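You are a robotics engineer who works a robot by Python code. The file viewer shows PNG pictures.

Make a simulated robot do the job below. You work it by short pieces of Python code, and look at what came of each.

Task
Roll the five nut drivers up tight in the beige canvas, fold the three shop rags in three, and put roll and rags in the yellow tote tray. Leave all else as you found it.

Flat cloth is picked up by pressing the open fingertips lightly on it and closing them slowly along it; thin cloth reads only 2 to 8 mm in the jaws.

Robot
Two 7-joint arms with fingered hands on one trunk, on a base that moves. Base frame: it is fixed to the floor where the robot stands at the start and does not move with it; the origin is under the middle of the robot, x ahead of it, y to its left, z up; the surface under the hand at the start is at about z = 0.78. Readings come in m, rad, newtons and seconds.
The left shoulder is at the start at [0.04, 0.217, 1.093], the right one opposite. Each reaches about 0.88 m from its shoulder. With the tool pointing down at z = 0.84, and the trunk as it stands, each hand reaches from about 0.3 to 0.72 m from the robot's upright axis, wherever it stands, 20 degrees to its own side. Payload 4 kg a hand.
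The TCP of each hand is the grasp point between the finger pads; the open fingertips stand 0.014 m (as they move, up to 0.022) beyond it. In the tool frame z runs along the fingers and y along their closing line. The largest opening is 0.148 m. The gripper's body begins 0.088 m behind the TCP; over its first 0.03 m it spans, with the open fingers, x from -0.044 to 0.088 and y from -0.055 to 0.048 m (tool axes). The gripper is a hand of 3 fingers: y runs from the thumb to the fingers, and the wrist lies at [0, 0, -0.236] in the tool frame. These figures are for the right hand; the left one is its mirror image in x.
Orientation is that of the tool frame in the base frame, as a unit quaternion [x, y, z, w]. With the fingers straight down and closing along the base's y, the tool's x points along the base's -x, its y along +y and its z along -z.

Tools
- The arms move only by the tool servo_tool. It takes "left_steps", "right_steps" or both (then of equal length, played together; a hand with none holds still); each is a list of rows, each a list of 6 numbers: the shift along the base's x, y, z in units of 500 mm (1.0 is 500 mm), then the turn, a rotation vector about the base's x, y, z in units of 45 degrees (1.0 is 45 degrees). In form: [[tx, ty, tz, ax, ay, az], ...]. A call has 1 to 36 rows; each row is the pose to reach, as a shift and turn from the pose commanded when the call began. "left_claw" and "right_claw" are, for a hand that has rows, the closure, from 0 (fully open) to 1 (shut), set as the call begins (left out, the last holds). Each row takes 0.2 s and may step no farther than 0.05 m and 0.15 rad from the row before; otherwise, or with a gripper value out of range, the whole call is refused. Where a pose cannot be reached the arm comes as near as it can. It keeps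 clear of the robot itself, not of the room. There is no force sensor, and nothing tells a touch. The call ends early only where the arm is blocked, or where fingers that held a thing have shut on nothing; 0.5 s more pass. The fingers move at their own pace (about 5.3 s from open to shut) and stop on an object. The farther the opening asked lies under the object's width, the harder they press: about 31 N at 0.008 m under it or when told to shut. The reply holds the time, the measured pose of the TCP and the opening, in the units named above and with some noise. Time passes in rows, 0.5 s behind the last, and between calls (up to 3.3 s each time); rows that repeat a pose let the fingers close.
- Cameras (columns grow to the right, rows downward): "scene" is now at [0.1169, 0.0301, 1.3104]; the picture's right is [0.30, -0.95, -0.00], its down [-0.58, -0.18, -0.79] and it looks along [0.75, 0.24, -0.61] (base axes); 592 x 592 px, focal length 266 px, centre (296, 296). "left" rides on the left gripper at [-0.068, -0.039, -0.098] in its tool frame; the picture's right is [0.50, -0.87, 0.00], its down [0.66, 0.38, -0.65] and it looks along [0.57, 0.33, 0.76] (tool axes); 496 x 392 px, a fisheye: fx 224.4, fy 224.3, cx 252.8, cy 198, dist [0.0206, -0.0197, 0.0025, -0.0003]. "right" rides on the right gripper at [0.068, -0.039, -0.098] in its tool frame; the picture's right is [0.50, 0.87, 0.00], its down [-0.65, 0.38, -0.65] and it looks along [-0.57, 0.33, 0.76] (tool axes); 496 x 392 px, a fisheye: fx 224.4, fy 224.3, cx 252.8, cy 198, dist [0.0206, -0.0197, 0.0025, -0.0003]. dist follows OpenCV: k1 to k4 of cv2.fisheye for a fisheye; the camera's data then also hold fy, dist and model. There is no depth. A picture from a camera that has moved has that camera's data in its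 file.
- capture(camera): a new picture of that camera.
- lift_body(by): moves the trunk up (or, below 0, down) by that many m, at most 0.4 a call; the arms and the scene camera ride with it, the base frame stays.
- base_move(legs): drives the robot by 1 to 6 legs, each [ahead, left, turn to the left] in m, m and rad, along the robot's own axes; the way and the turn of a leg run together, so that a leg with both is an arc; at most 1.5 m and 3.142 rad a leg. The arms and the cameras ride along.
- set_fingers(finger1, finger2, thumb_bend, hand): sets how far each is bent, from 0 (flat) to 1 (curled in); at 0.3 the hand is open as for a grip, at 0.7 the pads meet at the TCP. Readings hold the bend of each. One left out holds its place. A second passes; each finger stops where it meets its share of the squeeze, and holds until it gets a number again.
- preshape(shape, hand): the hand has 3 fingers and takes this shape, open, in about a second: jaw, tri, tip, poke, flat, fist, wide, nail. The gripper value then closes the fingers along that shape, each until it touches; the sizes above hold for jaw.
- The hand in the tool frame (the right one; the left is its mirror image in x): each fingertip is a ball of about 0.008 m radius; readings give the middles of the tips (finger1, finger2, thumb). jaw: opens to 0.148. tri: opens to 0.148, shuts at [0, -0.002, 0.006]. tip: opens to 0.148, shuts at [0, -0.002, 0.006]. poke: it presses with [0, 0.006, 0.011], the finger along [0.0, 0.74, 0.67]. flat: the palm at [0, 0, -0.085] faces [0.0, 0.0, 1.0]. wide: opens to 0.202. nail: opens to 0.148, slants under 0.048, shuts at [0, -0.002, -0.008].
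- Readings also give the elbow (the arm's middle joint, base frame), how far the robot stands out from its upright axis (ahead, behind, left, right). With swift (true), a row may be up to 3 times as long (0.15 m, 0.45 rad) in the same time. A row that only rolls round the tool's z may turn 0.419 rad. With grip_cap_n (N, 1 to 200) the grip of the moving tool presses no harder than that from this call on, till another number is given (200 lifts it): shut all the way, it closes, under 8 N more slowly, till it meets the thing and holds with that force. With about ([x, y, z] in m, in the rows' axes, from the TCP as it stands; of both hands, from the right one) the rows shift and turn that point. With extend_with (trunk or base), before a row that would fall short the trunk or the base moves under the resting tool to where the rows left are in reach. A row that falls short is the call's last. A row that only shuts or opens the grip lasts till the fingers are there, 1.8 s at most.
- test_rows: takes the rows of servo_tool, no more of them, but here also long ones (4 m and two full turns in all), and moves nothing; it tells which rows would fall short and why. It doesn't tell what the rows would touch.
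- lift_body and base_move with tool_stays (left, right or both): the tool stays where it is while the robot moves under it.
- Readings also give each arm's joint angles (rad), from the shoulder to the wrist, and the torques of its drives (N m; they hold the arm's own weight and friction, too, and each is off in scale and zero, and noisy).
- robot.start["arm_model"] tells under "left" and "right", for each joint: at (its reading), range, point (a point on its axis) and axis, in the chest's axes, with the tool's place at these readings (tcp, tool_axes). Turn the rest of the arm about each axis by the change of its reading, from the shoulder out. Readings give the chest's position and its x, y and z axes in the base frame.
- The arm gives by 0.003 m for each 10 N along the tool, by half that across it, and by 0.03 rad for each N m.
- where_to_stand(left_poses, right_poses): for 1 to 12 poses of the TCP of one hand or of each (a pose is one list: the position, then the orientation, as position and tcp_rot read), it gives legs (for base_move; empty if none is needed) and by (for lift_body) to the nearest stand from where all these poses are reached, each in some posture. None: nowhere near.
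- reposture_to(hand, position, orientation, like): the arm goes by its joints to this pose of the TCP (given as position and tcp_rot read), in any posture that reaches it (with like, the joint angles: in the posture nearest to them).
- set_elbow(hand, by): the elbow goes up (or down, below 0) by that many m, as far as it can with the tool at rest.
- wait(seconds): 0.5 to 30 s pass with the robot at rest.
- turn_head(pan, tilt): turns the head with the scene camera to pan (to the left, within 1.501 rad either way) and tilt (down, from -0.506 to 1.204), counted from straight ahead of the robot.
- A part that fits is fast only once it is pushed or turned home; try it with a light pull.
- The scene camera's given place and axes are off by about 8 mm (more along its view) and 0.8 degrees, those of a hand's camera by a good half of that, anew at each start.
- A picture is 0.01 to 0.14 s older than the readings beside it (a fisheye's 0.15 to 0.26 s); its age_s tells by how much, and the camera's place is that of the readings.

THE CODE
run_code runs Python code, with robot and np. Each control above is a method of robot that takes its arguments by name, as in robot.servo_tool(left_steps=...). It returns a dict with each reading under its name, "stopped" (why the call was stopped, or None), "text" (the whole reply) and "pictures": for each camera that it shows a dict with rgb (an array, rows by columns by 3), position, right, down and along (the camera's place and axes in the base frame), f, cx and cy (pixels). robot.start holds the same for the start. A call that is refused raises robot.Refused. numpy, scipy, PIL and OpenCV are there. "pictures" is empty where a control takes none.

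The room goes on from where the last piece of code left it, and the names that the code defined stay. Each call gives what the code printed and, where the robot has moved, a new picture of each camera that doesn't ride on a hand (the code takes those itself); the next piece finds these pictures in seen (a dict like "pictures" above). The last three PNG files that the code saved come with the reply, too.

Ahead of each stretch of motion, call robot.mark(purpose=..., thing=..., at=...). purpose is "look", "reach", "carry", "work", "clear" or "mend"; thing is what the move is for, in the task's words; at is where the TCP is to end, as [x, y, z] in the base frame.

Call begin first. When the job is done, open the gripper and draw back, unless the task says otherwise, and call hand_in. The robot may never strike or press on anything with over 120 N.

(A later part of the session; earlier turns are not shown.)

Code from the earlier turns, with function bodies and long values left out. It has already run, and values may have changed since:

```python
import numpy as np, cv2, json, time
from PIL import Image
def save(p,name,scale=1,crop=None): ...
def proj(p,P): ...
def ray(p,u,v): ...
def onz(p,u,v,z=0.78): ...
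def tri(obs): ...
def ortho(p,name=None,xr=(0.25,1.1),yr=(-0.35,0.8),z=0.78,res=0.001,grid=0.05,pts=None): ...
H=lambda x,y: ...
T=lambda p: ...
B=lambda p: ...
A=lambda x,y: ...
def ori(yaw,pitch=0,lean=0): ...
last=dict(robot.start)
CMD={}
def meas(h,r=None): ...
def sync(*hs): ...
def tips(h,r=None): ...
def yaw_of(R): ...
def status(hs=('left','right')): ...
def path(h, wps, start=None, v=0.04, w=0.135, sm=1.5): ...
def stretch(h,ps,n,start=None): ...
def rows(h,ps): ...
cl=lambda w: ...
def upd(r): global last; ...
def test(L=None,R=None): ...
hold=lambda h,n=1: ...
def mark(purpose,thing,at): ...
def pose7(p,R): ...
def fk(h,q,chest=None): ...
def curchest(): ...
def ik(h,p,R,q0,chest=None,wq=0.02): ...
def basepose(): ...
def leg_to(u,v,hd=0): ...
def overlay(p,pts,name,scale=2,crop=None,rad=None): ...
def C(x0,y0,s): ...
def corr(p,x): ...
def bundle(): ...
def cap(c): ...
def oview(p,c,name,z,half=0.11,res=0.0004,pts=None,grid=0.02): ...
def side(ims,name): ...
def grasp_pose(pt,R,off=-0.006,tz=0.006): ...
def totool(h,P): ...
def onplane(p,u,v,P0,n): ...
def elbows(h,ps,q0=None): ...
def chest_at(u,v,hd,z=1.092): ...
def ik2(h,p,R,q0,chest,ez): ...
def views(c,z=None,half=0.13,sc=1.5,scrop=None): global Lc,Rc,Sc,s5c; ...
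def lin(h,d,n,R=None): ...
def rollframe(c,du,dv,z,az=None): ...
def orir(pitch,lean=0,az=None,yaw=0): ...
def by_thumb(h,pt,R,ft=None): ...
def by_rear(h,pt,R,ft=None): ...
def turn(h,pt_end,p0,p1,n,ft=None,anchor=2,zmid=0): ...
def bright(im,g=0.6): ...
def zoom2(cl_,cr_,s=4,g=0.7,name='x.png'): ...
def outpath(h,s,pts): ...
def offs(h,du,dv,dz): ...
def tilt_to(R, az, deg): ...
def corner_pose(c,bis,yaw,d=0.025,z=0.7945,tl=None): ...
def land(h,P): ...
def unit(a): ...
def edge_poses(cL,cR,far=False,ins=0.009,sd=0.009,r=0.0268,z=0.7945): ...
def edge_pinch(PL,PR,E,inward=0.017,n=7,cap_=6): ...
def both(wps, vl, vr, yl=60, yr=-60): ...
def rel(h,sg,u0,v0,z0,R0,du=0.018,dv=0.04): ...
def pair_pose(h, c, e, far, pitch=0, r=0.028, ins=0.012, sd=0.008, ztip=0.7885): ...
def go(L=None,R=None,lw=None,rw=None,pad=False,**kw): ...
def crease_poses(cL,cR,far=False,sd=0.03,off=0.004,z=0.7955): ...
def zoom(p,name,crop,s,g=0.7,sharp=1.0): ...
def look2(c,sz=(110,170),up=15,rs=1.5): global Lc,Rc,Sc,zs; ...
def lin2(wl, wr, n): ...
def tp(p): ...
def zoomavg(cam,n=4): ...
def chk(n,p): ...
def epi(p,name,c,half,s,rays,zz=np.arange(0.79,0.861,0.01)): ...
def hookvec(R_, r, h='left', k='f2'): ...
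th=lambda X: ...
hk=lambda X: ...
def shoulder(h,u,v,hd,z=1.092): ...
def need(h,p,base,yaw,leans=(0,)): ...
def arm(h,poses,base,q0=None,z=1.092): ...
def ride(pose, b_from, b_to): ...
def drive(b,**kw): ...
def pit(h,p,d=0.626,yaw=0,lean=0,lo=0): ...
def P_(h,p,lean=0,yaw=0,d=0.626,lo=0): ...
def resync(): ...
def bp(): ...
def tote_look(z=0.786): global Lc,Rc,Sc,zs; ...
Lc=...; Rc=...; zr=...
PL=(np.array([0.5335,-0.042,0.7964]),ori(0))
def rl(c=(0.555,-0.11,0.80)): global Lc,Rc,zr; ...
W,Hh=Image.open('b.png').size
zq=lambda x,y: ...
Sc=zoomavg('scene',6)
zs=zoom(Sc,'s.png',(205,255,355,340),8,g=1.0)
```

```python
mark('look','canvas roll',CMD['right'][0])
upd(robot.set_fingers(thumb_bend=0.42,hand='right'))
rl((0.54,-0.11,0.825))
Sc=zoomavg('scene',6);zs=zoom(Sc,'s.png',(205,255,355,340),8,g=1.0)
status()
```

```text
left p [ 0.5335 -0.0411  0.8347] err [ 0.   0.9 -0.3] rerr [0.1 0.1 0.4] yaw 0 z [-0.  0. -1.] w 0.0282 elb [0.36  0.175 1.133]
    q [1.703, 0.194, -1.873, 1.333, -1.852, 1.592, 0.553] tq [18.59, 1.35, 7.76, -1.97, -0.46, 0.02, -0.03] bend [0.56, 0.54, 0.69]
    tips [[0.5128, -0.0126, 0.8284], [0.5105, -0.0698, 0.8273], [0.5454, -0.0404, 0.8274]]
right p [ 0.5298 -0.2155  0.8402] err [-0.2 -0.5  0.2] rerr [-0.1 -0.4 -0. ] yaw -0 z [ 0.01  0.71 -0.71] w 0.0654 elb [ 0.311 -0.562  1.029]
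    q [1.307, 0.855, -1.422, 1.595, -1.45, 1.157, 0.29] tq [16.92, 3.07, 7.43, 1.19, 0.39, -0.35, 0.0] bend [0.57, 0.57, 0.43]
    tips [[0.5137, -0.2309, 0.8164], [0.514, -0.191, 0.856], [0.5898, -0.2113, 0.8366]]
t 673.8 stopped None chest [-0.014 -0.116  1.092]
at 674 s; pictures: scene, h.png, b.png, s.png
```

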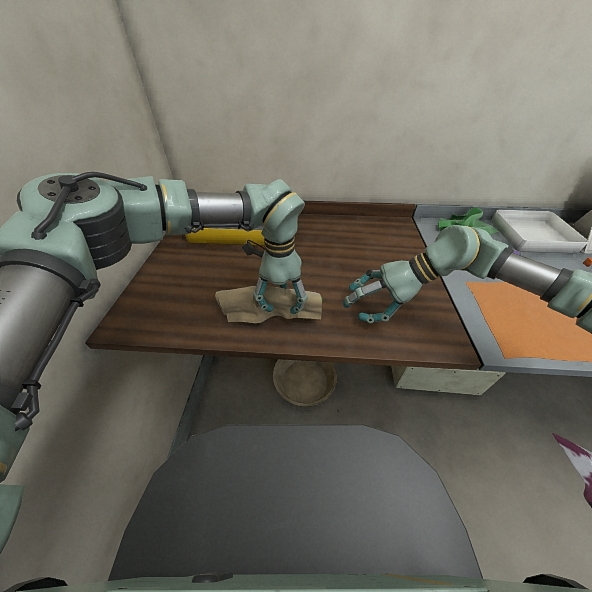

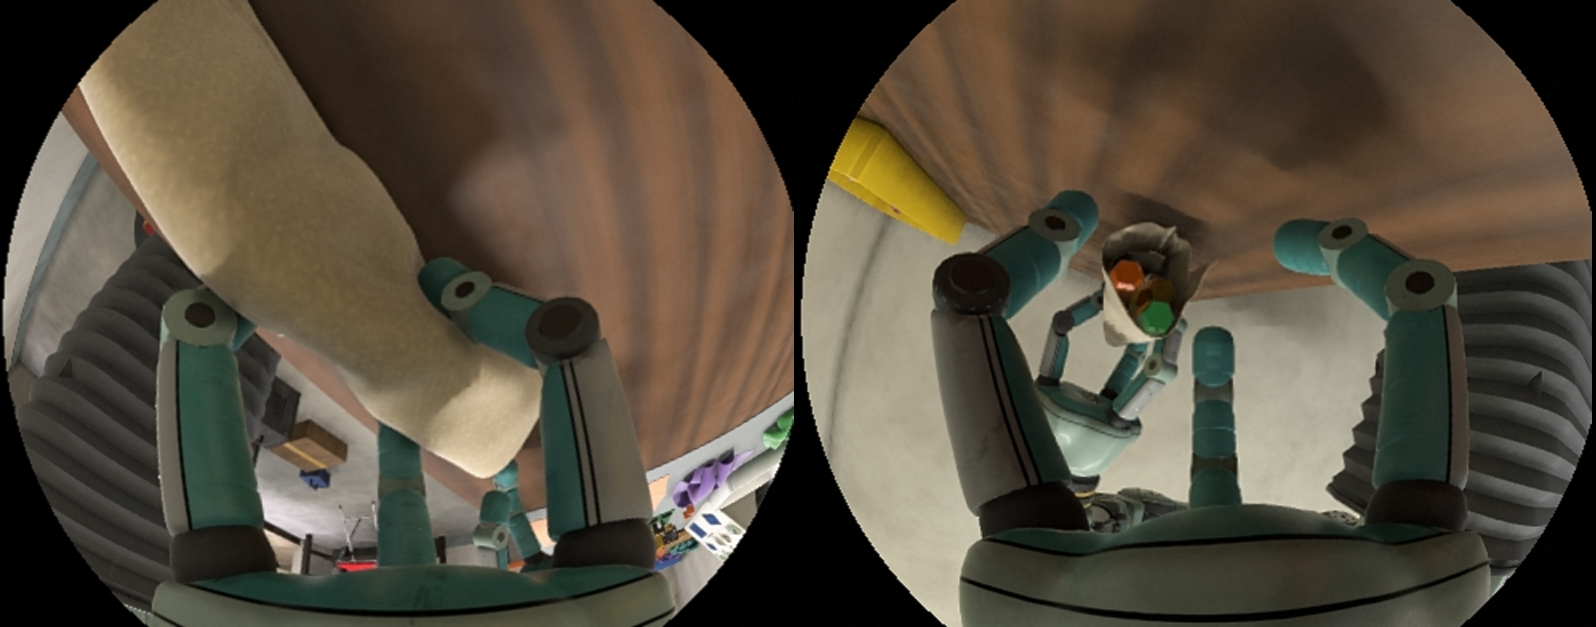

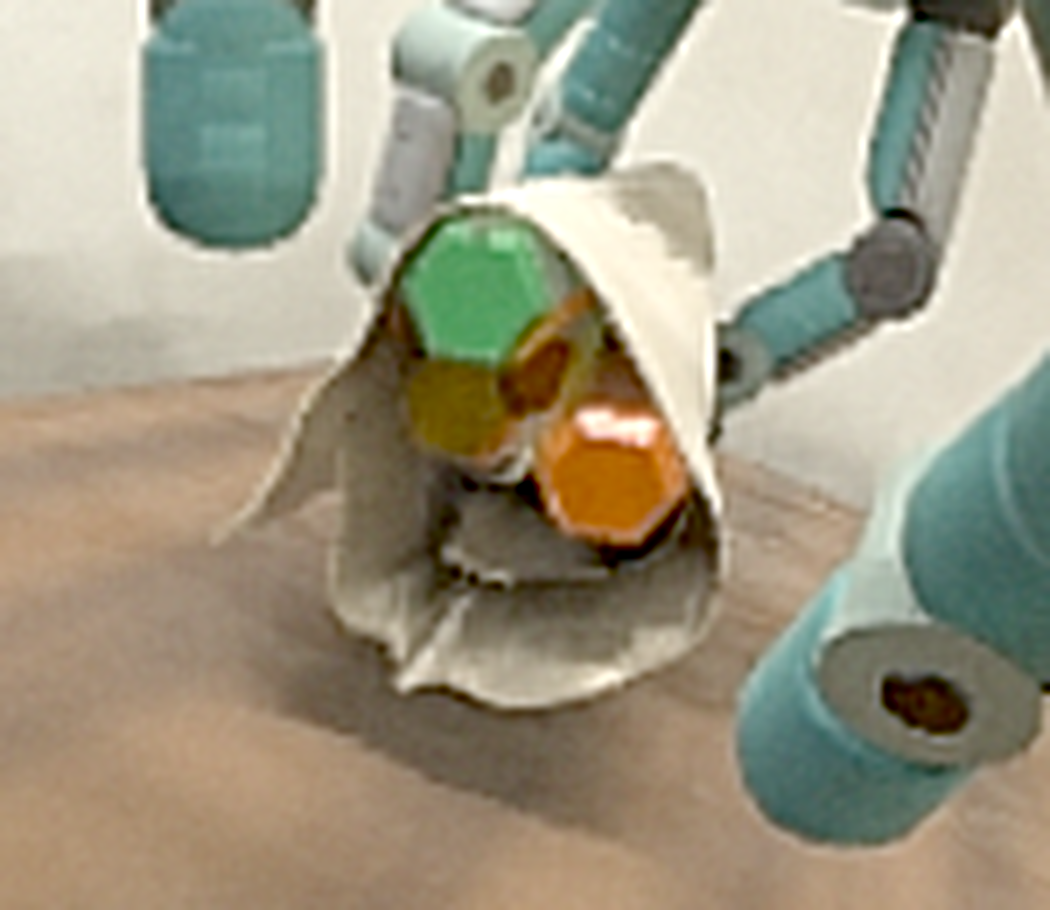

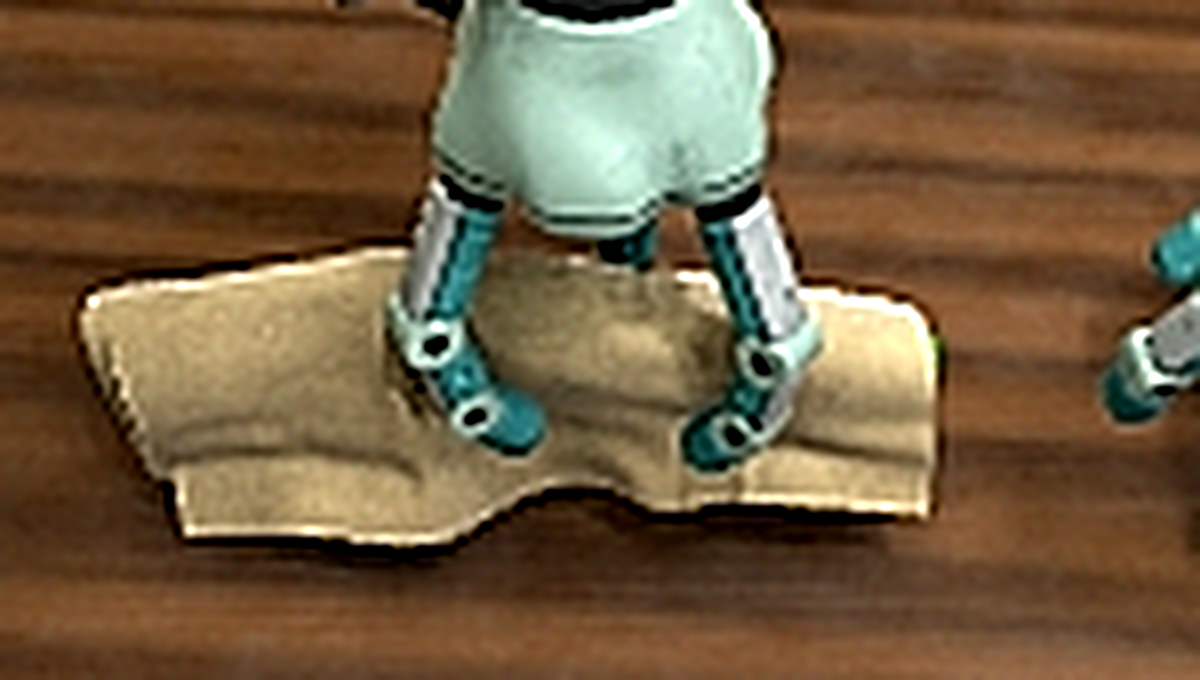

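```python
mark('carry','canvas roll',(0.884,0.08,0.80))
b0=bp();BT2=(0.153,-0.11,-6)
HL=((0.875,0.08,0.915),ori(0,10));hl=ride(HL,BT2,b0)
print(hl[0],arm('left',[HL,((0.885,0.08,0.80),ori(0,10))],BT2).round(3))
L=path('left',[((0.545,-0.025,0.885),ori(0,2),0.02),hl],v=0.03)
r=test(L,None);print(elbows('left',L)[:,1].round(3))
if 'every row' in r['text']:
    go(L,None)
    print(last['left_bend'],T(last['left_elbow']).round(3))
    Lc=cap('left');Image.fromarray(Lc['rgb']).save('a.png')
    if not last['stopped'] and last['left_bend'][2]<0.715:
        drive(BT2);resync()
    status()
    Lc,Rc,Sc=zoomavg('left',2),zoomavg('right',3),zoomavg('scene',6)
    side([cv2.resize(Lc['rgb'],None,fx=1.6,fy=1.6,interpolation=cv2.INTER_CUBIC),cv2.resize(Rc['rgb'],None,fx=1.6,fy=1.6,interpolation=cv2.INTER_CUBIC)],'h.png')
    uv=proj(Sc,[0.9,0.14,0.86]).astype(int);zs=zoom(Sc,'s.png',(uv[0]-85,uv[1]-55,uv[0]+85,uv[1]+50),7,g=1.0)
```

```text
[0.6568 0.2    0.915 ] [[ 0.57   0.172  1.151  0.616  0.     0.     1.76   0.377 -1.914  0.749 -1.812  1.632 -0.041]
 [ 0.578  0.152  1.078  0.626  0.     0.     1.548  0.323 -1.876  0.611 -1.803  1.442 -0.026]]
every row is in reach
left fingertips at the last pose, as now bent (base frame): [[0.487, 0.461, 0.905], [0.518, 0.413, 0.904], [0.53, 0.457, 0.91]]
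[0.171 0.176 0.18  0.189 0.201 0.213 0.222 0.23  0.236 0.239 0.239 0.236 0.233]
[0.55, 0.54, 0.69] [0.335 0.243 1.157]
base [ 0.1549 -0.1126 -5.5081] None
left p [0.8762 0.0805 0.9149] err [0. 0. 0.] rerr [ 0.2 -0.1 -0. ] yaw 0 z [ 0.18  0.01 -0.98] w 0.0283 elb [0.567 0.179 1.157]
    q [1.784, 0.386, -1.932, 0.796, -1.805, 1.618, -0.002] tq [20.93, -0.66, 6.03, -3.92, -0.48, -0.16, -0.08] bend [0.55, 0.54, 0.69]
    tips [[0.857, 0.109, 0.9051], [0.8549, 0.0518, 0.9034], [0.8892, 0.0812, 0.9098]]
right p [ 0.6778 -0.3063  0.8402] err [0. 0. 0.] rerr [-0.2 -0.4 -0.4] yaw -10 z [ 0.13  0.69 -0.71] w 0.0659 elb [ 0.4   -0.609  1.029]
    q [1.307, 0.855, -1.422, 1.595, -1.449, 1.157, 0.29] tq [16.46, 1.94, 7.02, 0.55, 0.44, -0.26, -0.13] bend [0.57, 0.57, 0.43]
    tips [[0.6593, -0.3186, 0.8164], [0.6666, -0.2794, 0.856], [0.7377, -0.3127, 0.8367]]
t 683.4 stopped None chest [ 0.16  -0.112  1.092]
at 683 s; pictures: scene, a.png, h.png, s.png
```

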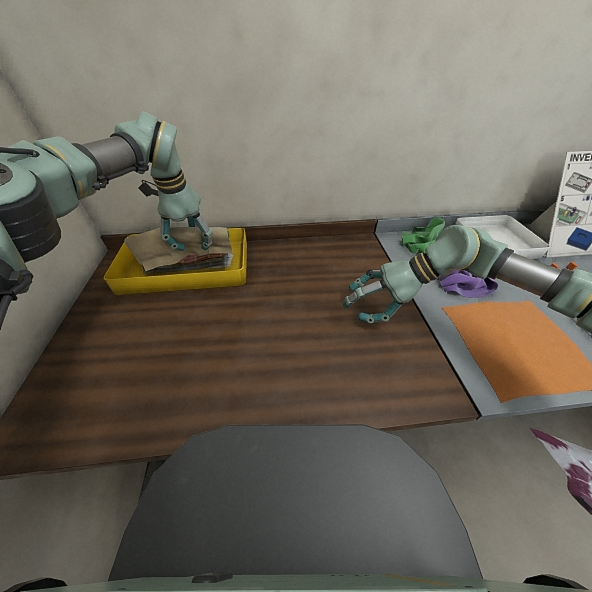

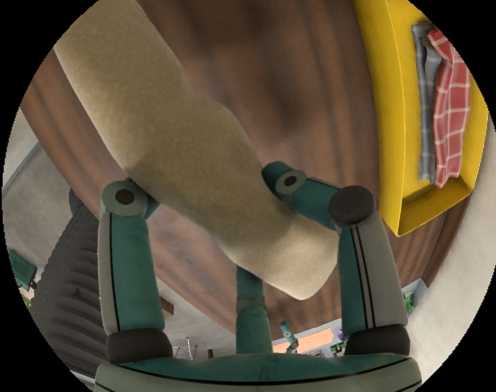

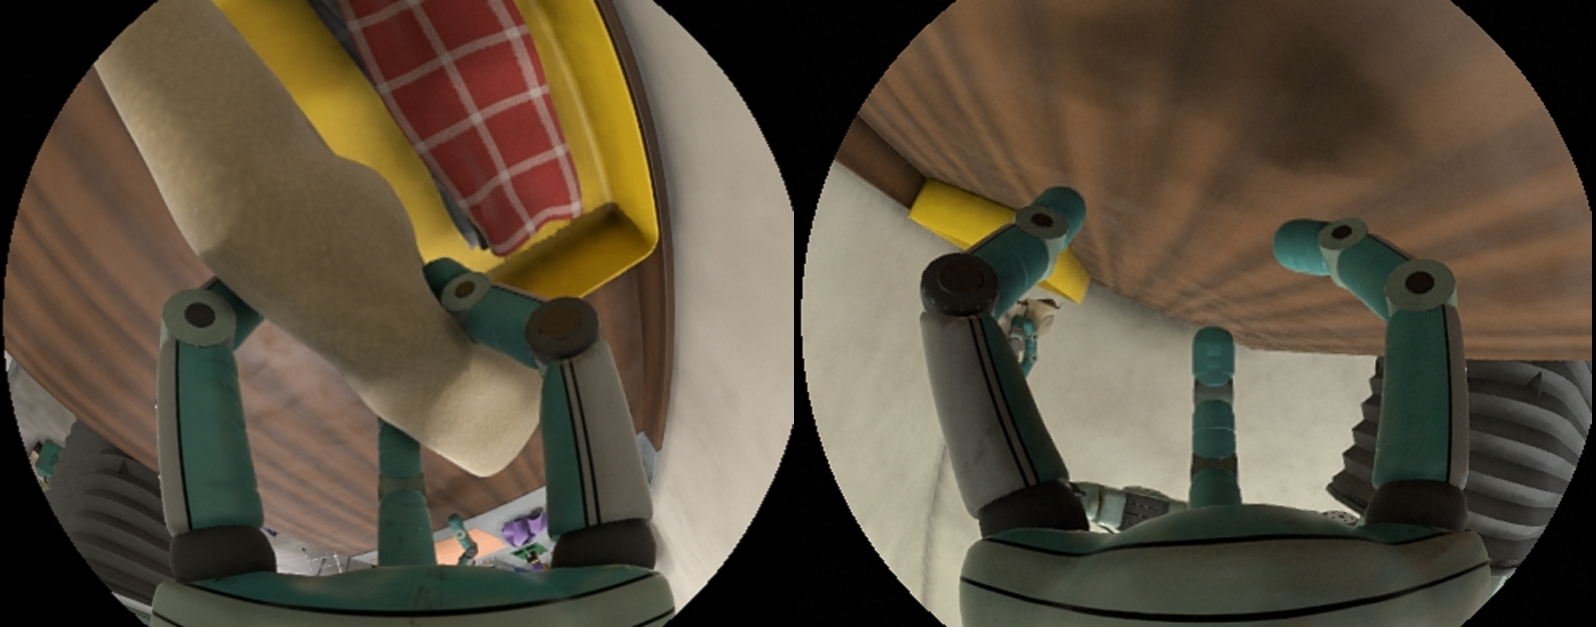

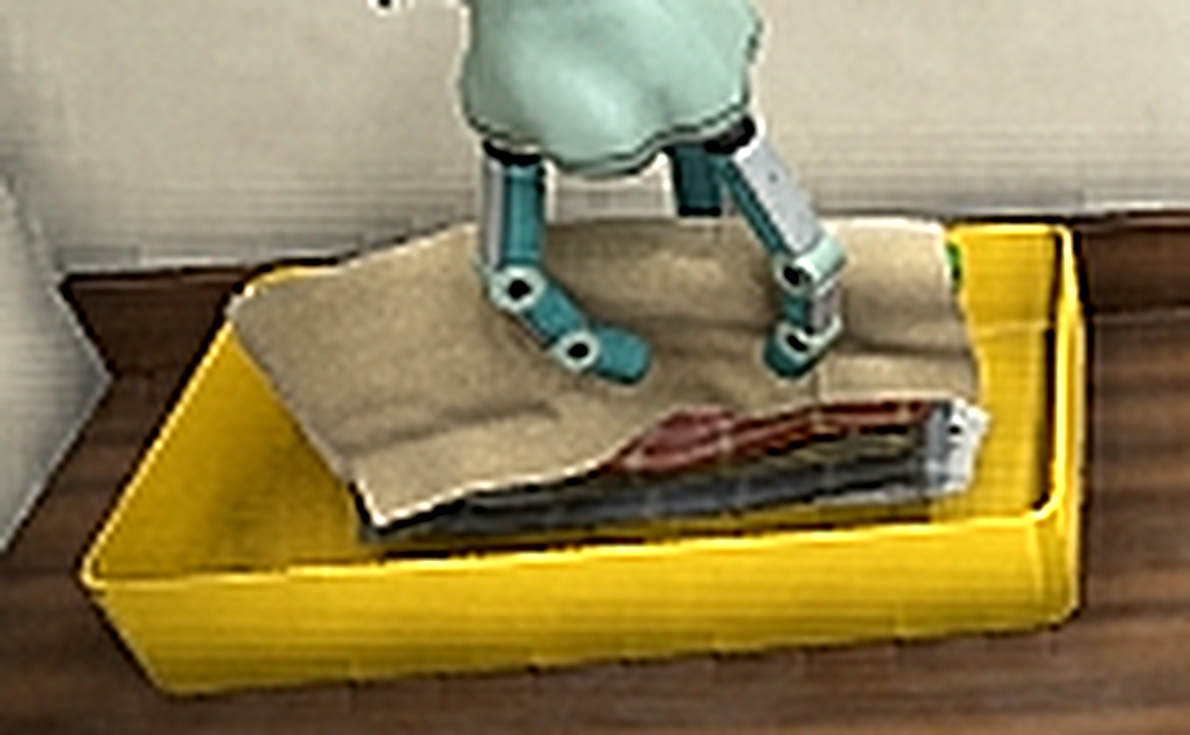

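```python
Rc=zoomavg('right',10)
zr=zoom(Rc,'b.png',(110,150,210,240),10,g=0.8)
for nm,q in(('tail L',(375,525)),('tail kink',(345,470)),('top L',(235,305)),('tail mid',(600,468)),('tail R',(978,395)),('top R',(945,225))):
    r=ray(Sc,*zs(*q));o=np.array(Sc['position'])
    ps=[(o+r*(u-o[0])/r[0]) for u in(0.83,0.85,0.87,0.89)]
    print(nm,[p.round(3).tolist() for p in ps],[((proj(Rc,p)-[110,150]+.5)*10).round().tolist() for p in ps])
```

```text
tail L [[0.83, 0.209, 0.856], [0.85, 0.221, 0.84], [0.87, 0.232, 0.824], [0.89, 0.244, 0.808]] [[588.0, 412.0], [555.0, 339.0], [524.0, 269.0], [496.0, 203.0]]
tail kink [[0.83, 0.209, 0.881], [0.85, 0.221, 0.866], [0.87, 0.233, 0.851], [0.89, 0.245, 0.837]] [[553.0, 495.0], [520.0, 424.0], [488.0, 355.0], [458.0, 289.0]]
top L [[0.83, 0.216, 0.951], [0.85, 0.228, 0.938], [0.87, 0.24, 0.926], [0.89, 0.252, 0.913]] [[469.0, 722.0], [433.0, 654.0], [399.0, 589.0], [367.0, 526.0]]
tail mid [[0.83, 0.122, 0.875], [0.85, 0.131, 0.86], [0.87, 0.14, 0.845], [0.89, 0.149, 0.83]] [[496.0, 452.0], [457.0, 368.0], [421.0, 288.0], [387.0, 211.0]]
tail R [[0.83, -0.016, 0.897], [0.85, -0.013, 0.882], [0.87, -0.009, 0.868], [0.89, -0.005, 0.854]] [[295.0, 504.0], [240.0, 393.0], [189.0, 287.0], [142.0, 184.0]]
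top R [[0.83, -0.018, 0.966], [0.85, -0.014, 0.954], [0.87, -0.01, 0.942], [0.89, -0.006, 0.93]] [[167.0, 847.0], [105.0, 744.0], [47.0, 644.0], [-7.0, 547.0]]
at 683 s; pictures: b.png
```

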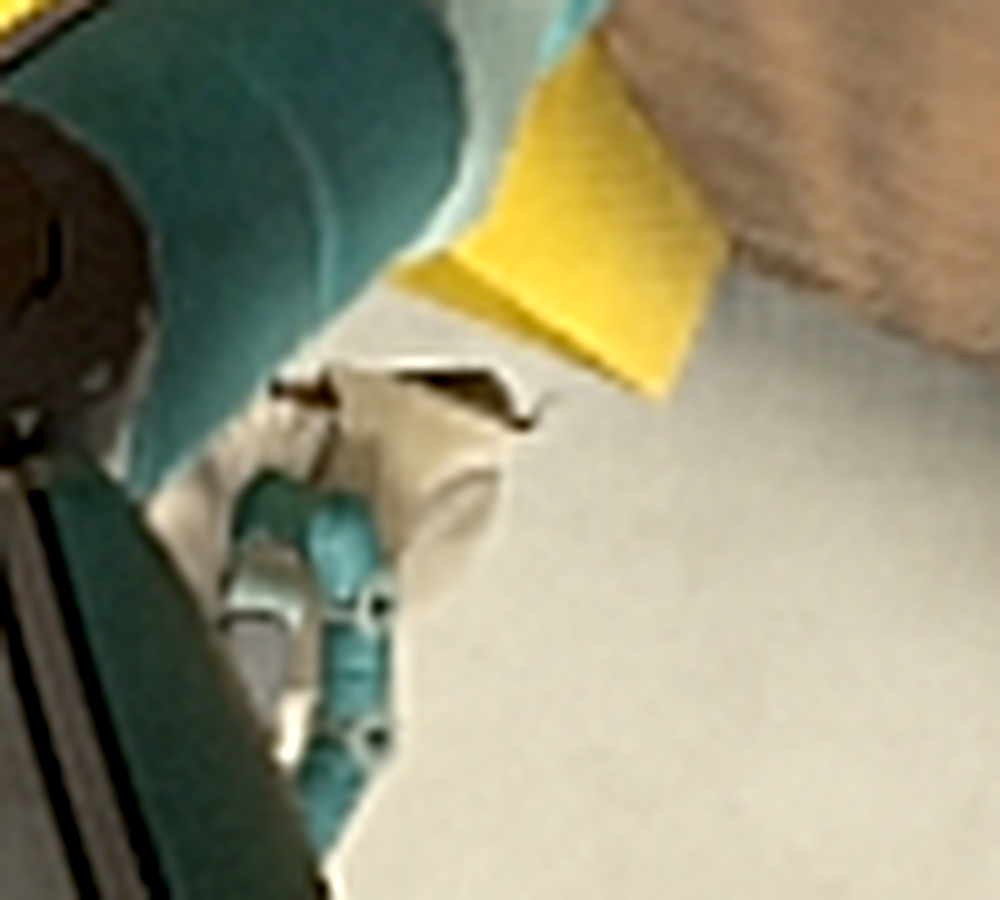

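```python
L=path('left',[((0.891,0.08,0.905),ori(0,18),0.012),((0.891,0.08,0.855),ori(0,19),0.018),((0.887,0.08,0.822),ori(0,13),0.012)],w=0.06)
r=test(L,None)
if 'every row' in r['text']:
    go(L,None)
    status(['left'])
    def tl():
        global Lc,Rc,Sc,zs
        Lc,Rc,Sc=zoomavg('left',2),zoomavg('right',3),zoomavg('scene',8)
        Image.fromarray(cv2.resize(Lc['rgb'],None,fx=2,fy=2,interpolation=cv2.INTER_CUBIC)).save('h.png')
        uv=proj(Sc,[0.9,0.14,0.83]).astype(int);zs=zoom(Sc,'s.png',(uv[0]-80,uv[1]-55,uv[0]+80,uv[1]+40),8,g=1.0)
    tl()
```

```text
every row is in reach
left fingertips at the last pose, as now bent (base frame): [[0.749, 0.451, 0.812], [0.771, 0.398, 0.81], [0.79, 0.438, 0.818]]
left p [0.8865 0.0802 0.8219] err [-0.5  0.2 -0.1] rerr [ 0.2 -0.3 -0.1] yaw -0 z [ 0.23  0.   -0.97] w 0.0283 elb [0.572 0.184 1.101]
    q [1.62, 0.405, -1.892, 0.831, -1.847, 1.389, 0.133] tq [20.18, 0.15, 5.67, -3.56, -0.59, -0.28, -0.12] bend [0.55, 0.54, 0.69]
    tips [[0.8681, 0.1089, 0.811], [0.8656, 0.0517, 0.8093], [0.8998, 0.0808, 0.8175]]
t 686.0 stopped None chest [ 0.16  -0.112  1.092]
at 686 s; pictures: scene, h.png, s.png
```

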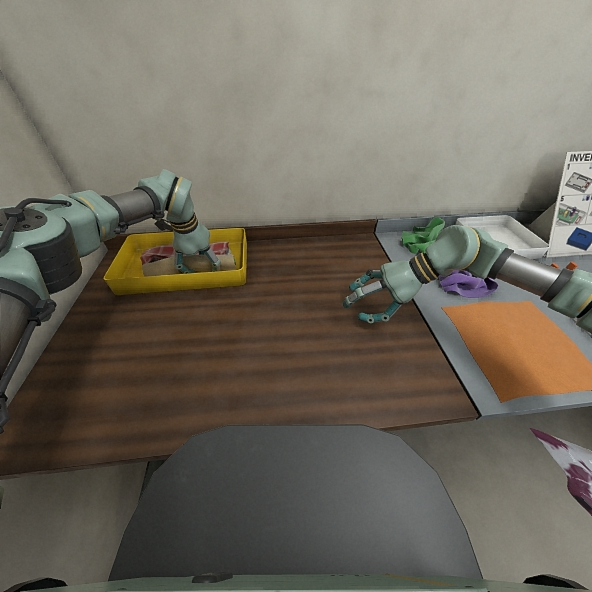

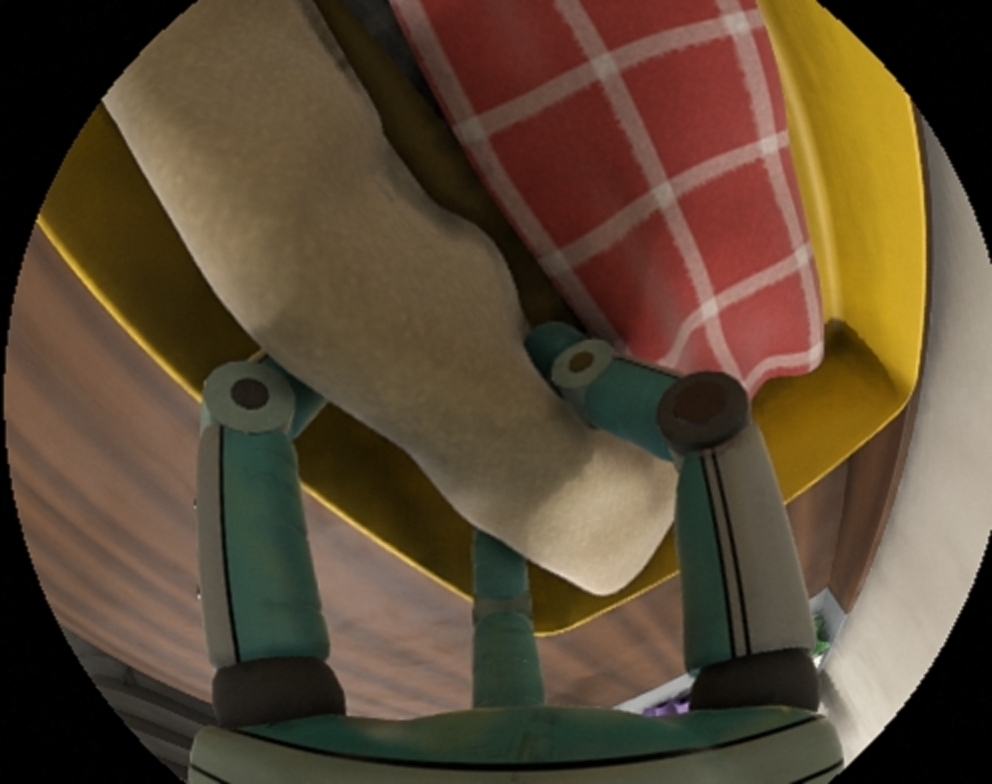

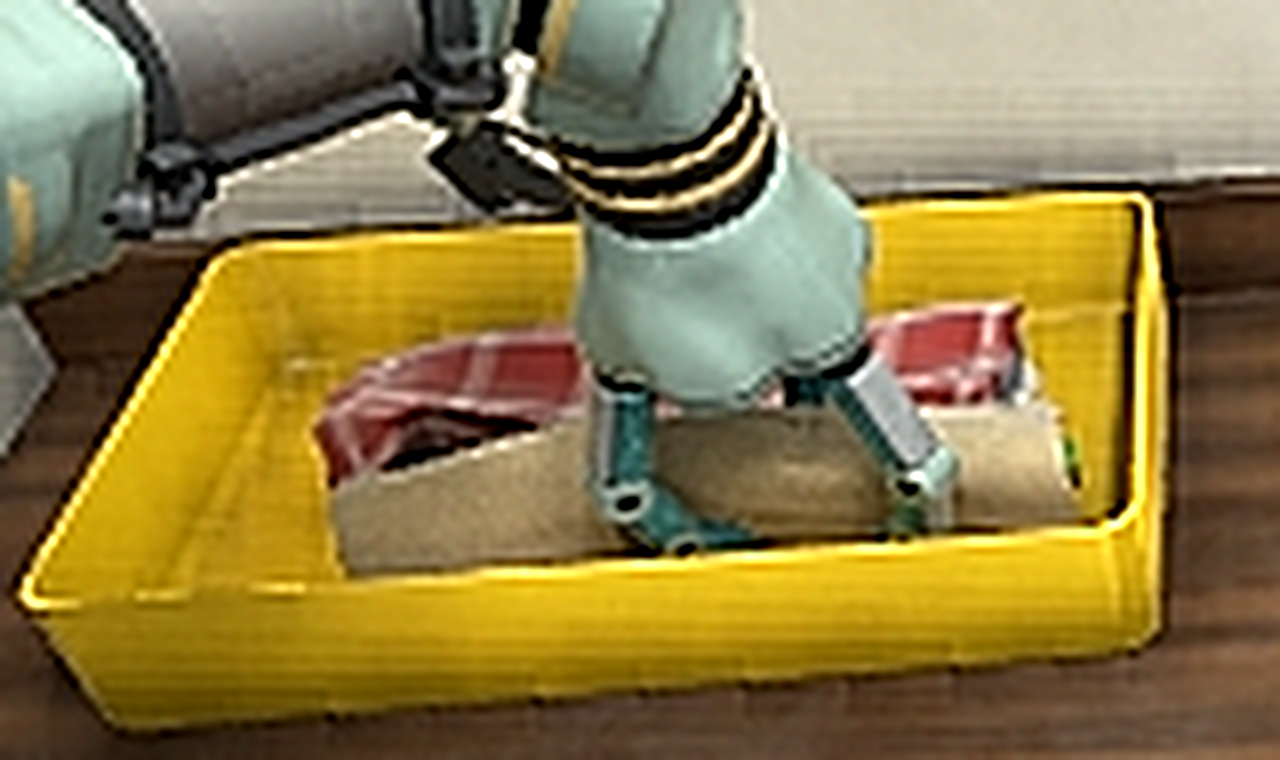

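```python
go(path('left',[((0.885,0.078,0.806),ori(0,9),0.008)],w=0.04),None)
print(meas('left')[0].round(4),last['left_bend'])
mark('clear','canvas roll',(0.86,0.08,0.92))
upd(robot.set_fingers(thumb_bend=0.55,hand='left'))
print(last['left_bend'],tips('left').round(4).tolist(),last['clock'])
tl()
```

```text
[0.885  0.0779 0.8057] [0.55, 0.54, 0.69]
[0.57, 0.57, 0.56] [[0.8708, 0.1057, 0.7976], [0.8696, 0.0496, 0.7979], [0.9211, 0.0778, 0.8061]] 688.4
at 689 s; pictures: scene, h.png, s.png
```

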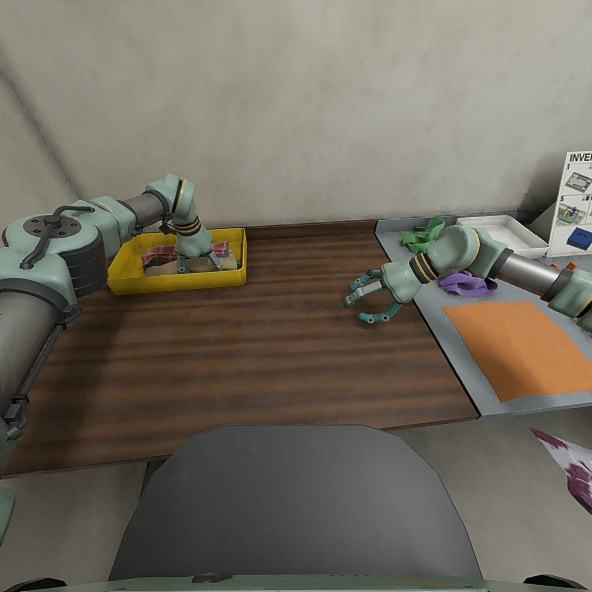

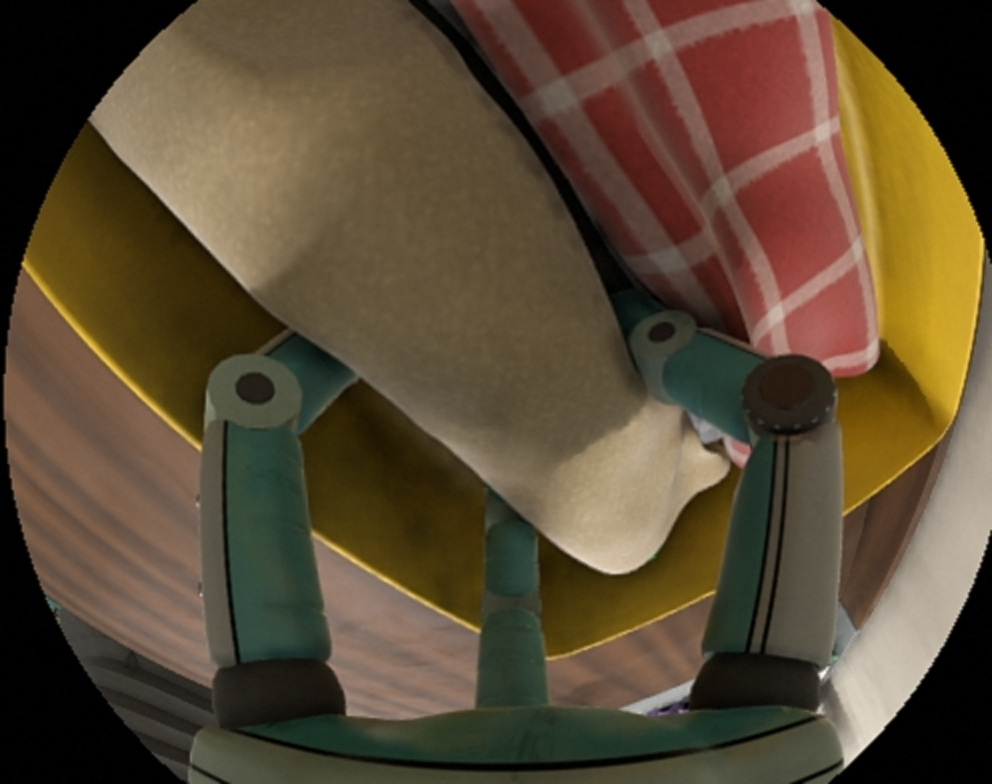

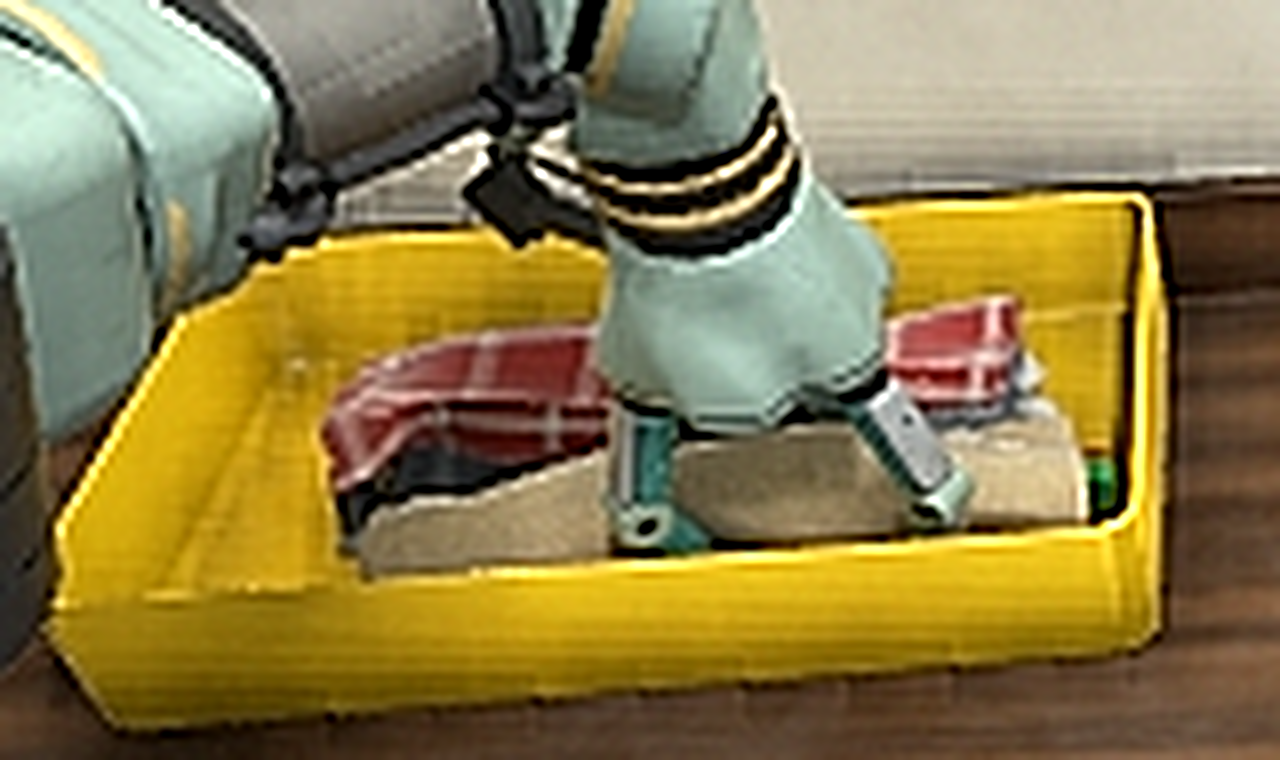

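```python
for nm,q,z in(('green end',(1115,485),0.81),('canvas end',(1087,485),0.81),('wall floor',(1128,500),0.80)): print(nm,onz(Sc,*zs(*q),z).round(3))
mark('mend','canvas roll',(0.885,0.053,0.807))
upd(robot.set_fingers(thumb_bend=0.615,hand='left'))
print(last['left_bend'],tips('left').round(4).tolist())
go(path('left',[((0.885,0.055,0.807),ori(0,9),0.004)]),None)
status(['left'])
tl()
```

```text
green end [ 0.889 -0.022  0.81 ]
canvas end [ 0.89  -0.012  0.81 ]
wall floor [ 0.893 -0.025  0.8  ]
[0.57, 0.57, 0.61] [[0.8707, 0.1056, 0.7975], [0.8696, 0.0495, 0.7978], [0.9111, 0.0784, 0.8047]]
left p [0.8854 0.0557 0.807 ] err [0.4 0.7 0. ] rerr [ 0.2 -0.2 -0.1] yaw -0 z [ 0.16  0.   -0.99] w 0.0355 elb [0.58  0.14  1.086]
    q [1.578, 0.281, -1.897, 0.625, -1.798, 1.47, 0.009] tq [20.65, -0.77, 5.25, -2.52, -0.23, -0.17, 0.01] bend [0.57, 0.57, 0.61]
    tips [[0.8712, 0.0833, 0.7983], [0.8701, 0.0288, 0.7992], [0.9116, 0.0561, 0.8055]]
t 691.4 stopped None chest [ 0.16  -0.112  1.092]
at 691 s; pictures: scene, h.png, s.png
```

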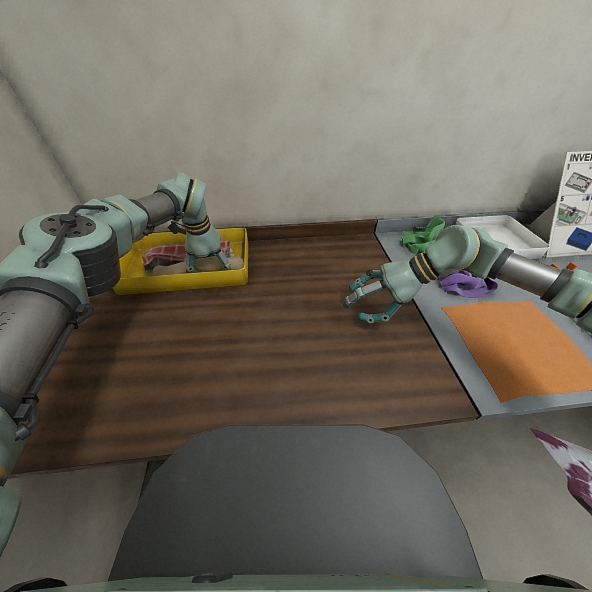

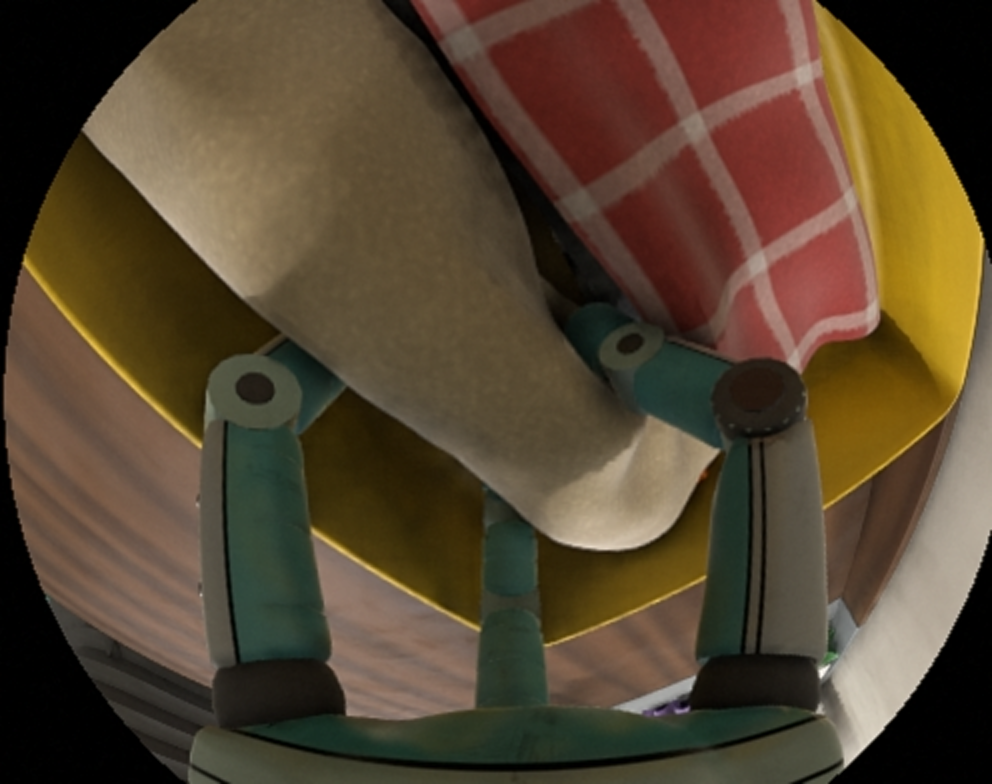

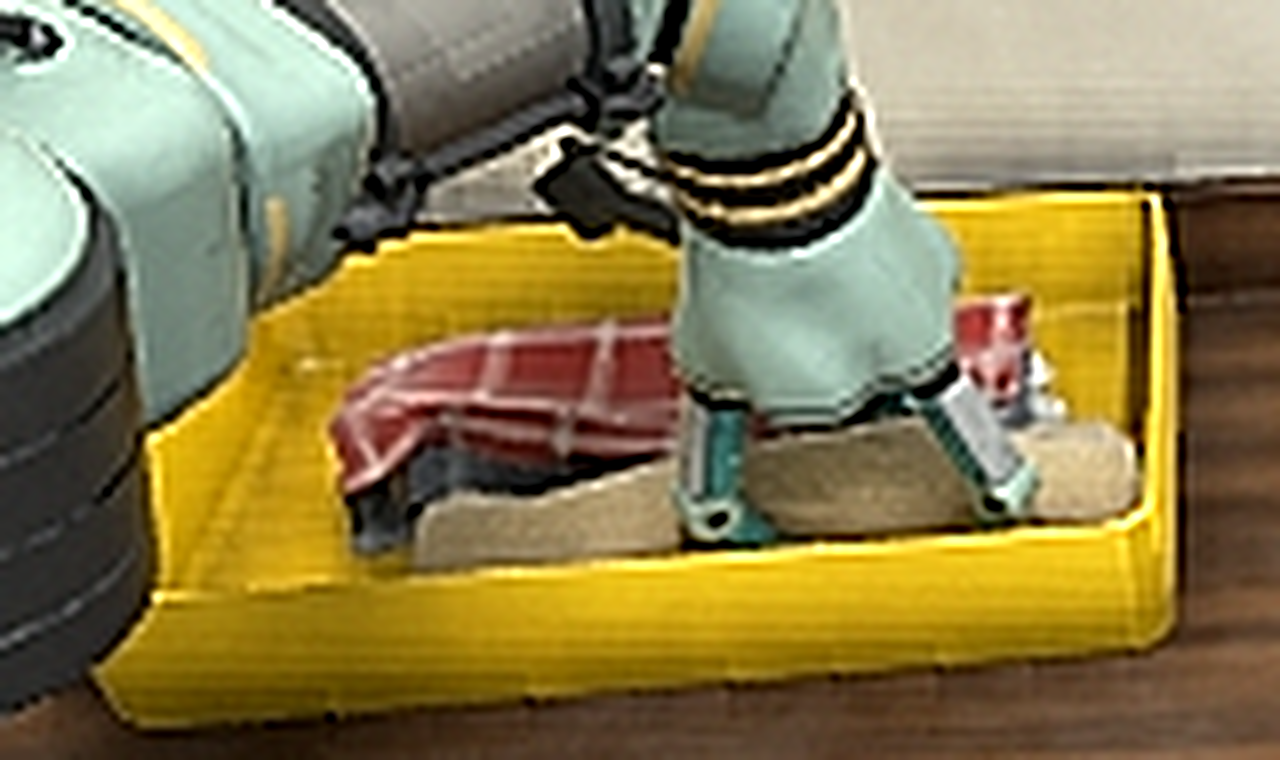

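```python
status(['left','right'])
print(tips('left'))
tl()
```

```text
left p [0.8854 0.0557 0.807 ] err [0.4 0.7 0. ] rerr [ 0.2 -0.2 -0.1] yaw -0 z [ 0.16  0.   -0.99] w 0.0355 elb [0.58  0.14  1.086]
    q [1.578, 0.281, -1.897, 0.625, -1.798, 1.47, 0.009] tq [20.65, -0.77, 5.25, -2.52, -0.23, -0.17, 0.01] bend [0.57, 0.57, 0.61]
    tips [[0.8712, 0.0833, 0.7983], [0.8701, 0.0288, 0.7992], [0.9116, 0.0561, 0.8055]]
right p [ 0.6775 -0.3063  0.8403] err [-0.3  0.   0.1] rerr [-0.2 -0.4 -0.4] yaw -10 z [ 0.13  0.69 -0.71] w 0.0659 elb [ 0.4   -0.609  1.029]
    q [1.307, 0.855, -1.422, 1.597, -1.449, 1.157, 0.29] tq [16.8, 3.12, 6.91, 1.02, 0.4, -0.37, -0.13] bend [0.57, 0.57, 0.43]
    tips [[0.6589, -0.3185, 0.8165], [0.6663, -0.2793, 0.8561], [0.7374, -0.3127, 0.8368]]
t 691.4 stopped None chest [ 0.16  -0.112  1.092]
[[0.8712 0.0833 0.7983]
 [0.8701 0.0288 0.7992]
 [0.9116 0.0561 0.8055]]
at 691 s; pictures: h.png, s.png
```

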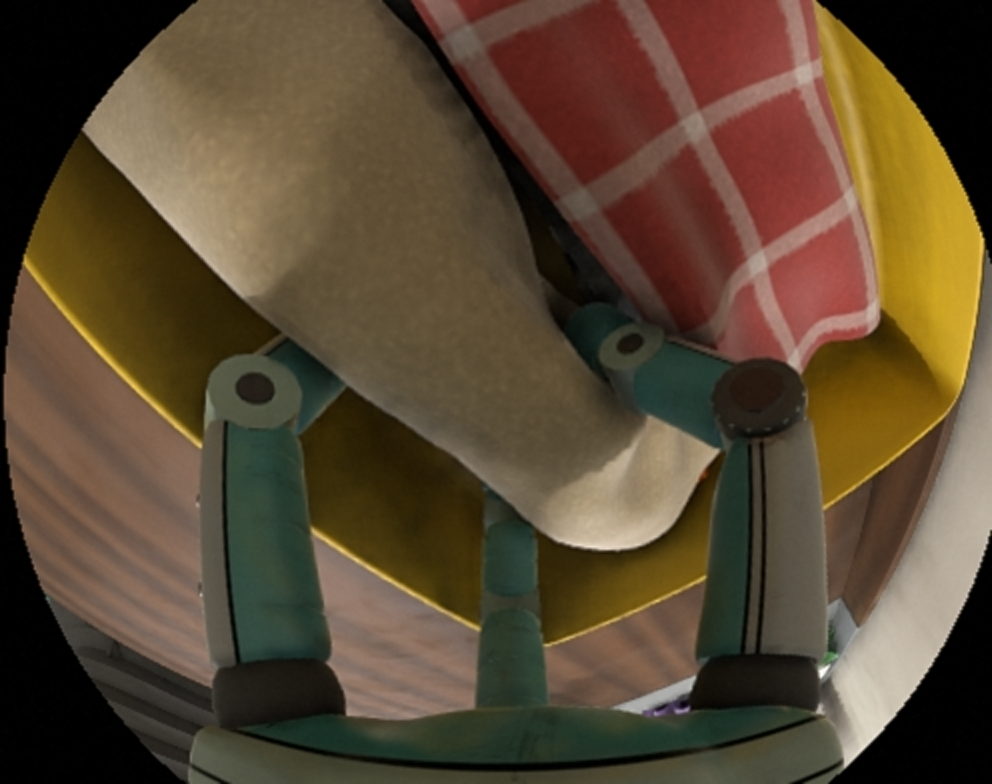

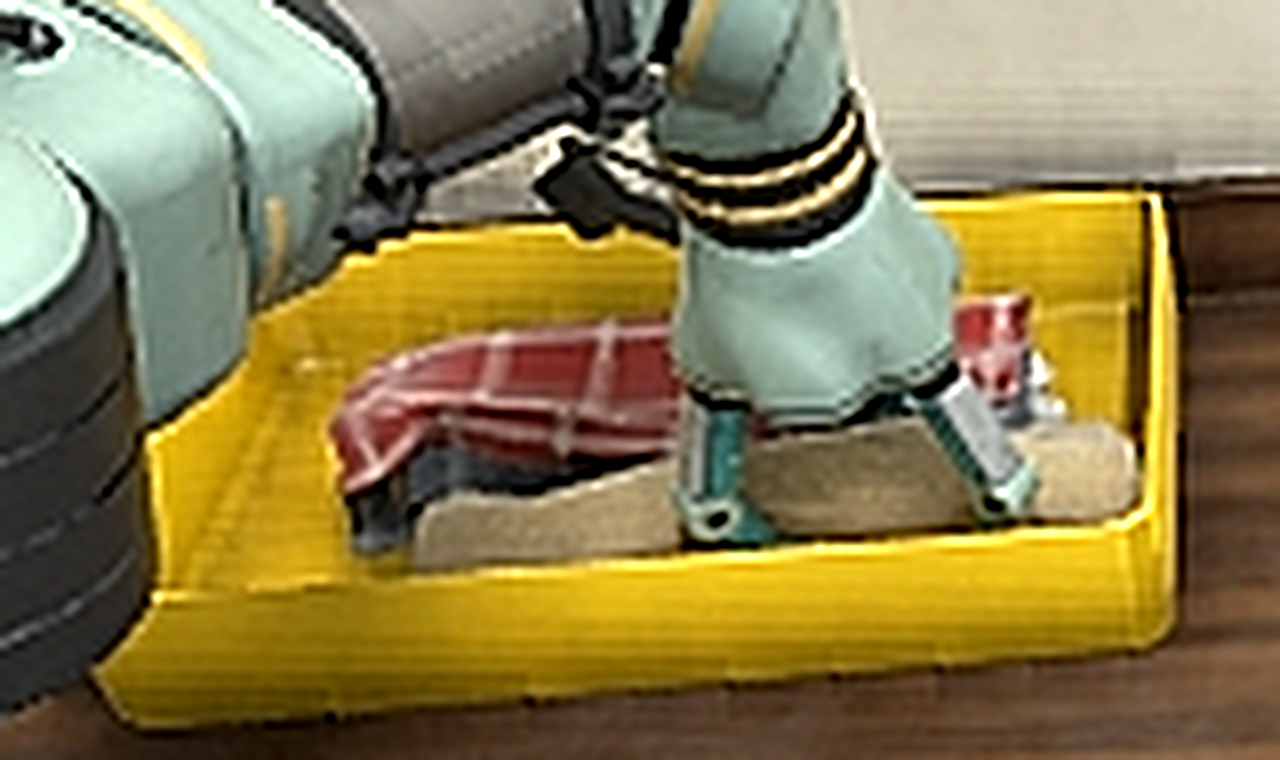

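```python
mark('clear','canvas roll',(0.76,0.05,0.96))
r=robot.set_fingers(finger1=0.55,finger2=0.55,thumb_bend=0.55,hand='left');upd(r)
p0,R0=CMD['left']
go(L=path('left',[(p0+[0.001,0,0.013],None)],v=0.004))
r=robot.set_fingers(finger1=0.45,finger2=0.45,hand='left');upd(r)
status(['left']);tl()
```

```text
left p [0.8858 0.0554 0.8199] err [-0.2  0.4 -0.1] rerr [ 0.2 -0.3 -0.1] yaw -0 z [ 0.16  0.   -0.99] w 0.0634 elb [0.579 0.142 1.094]
    q [1.6, 0.284, -1.901, 0.634, -1.798, 1.491, 0.002] tq [20.11, 1.33, 4.74, -2.95, -0.45, -0.14, -0.04] bend [0.45, 0.45, 0.56]
    tips [[0.8601, 0.1027, 0.8097], [0.8599, 0.0091, 0.8098], [0.9218, 0.0551, 0.8193]]
t 695.0 stopped None chest [ 0.16  -0.112  1.092]
at 695 s; pictures: scene, h.png, s.png
```

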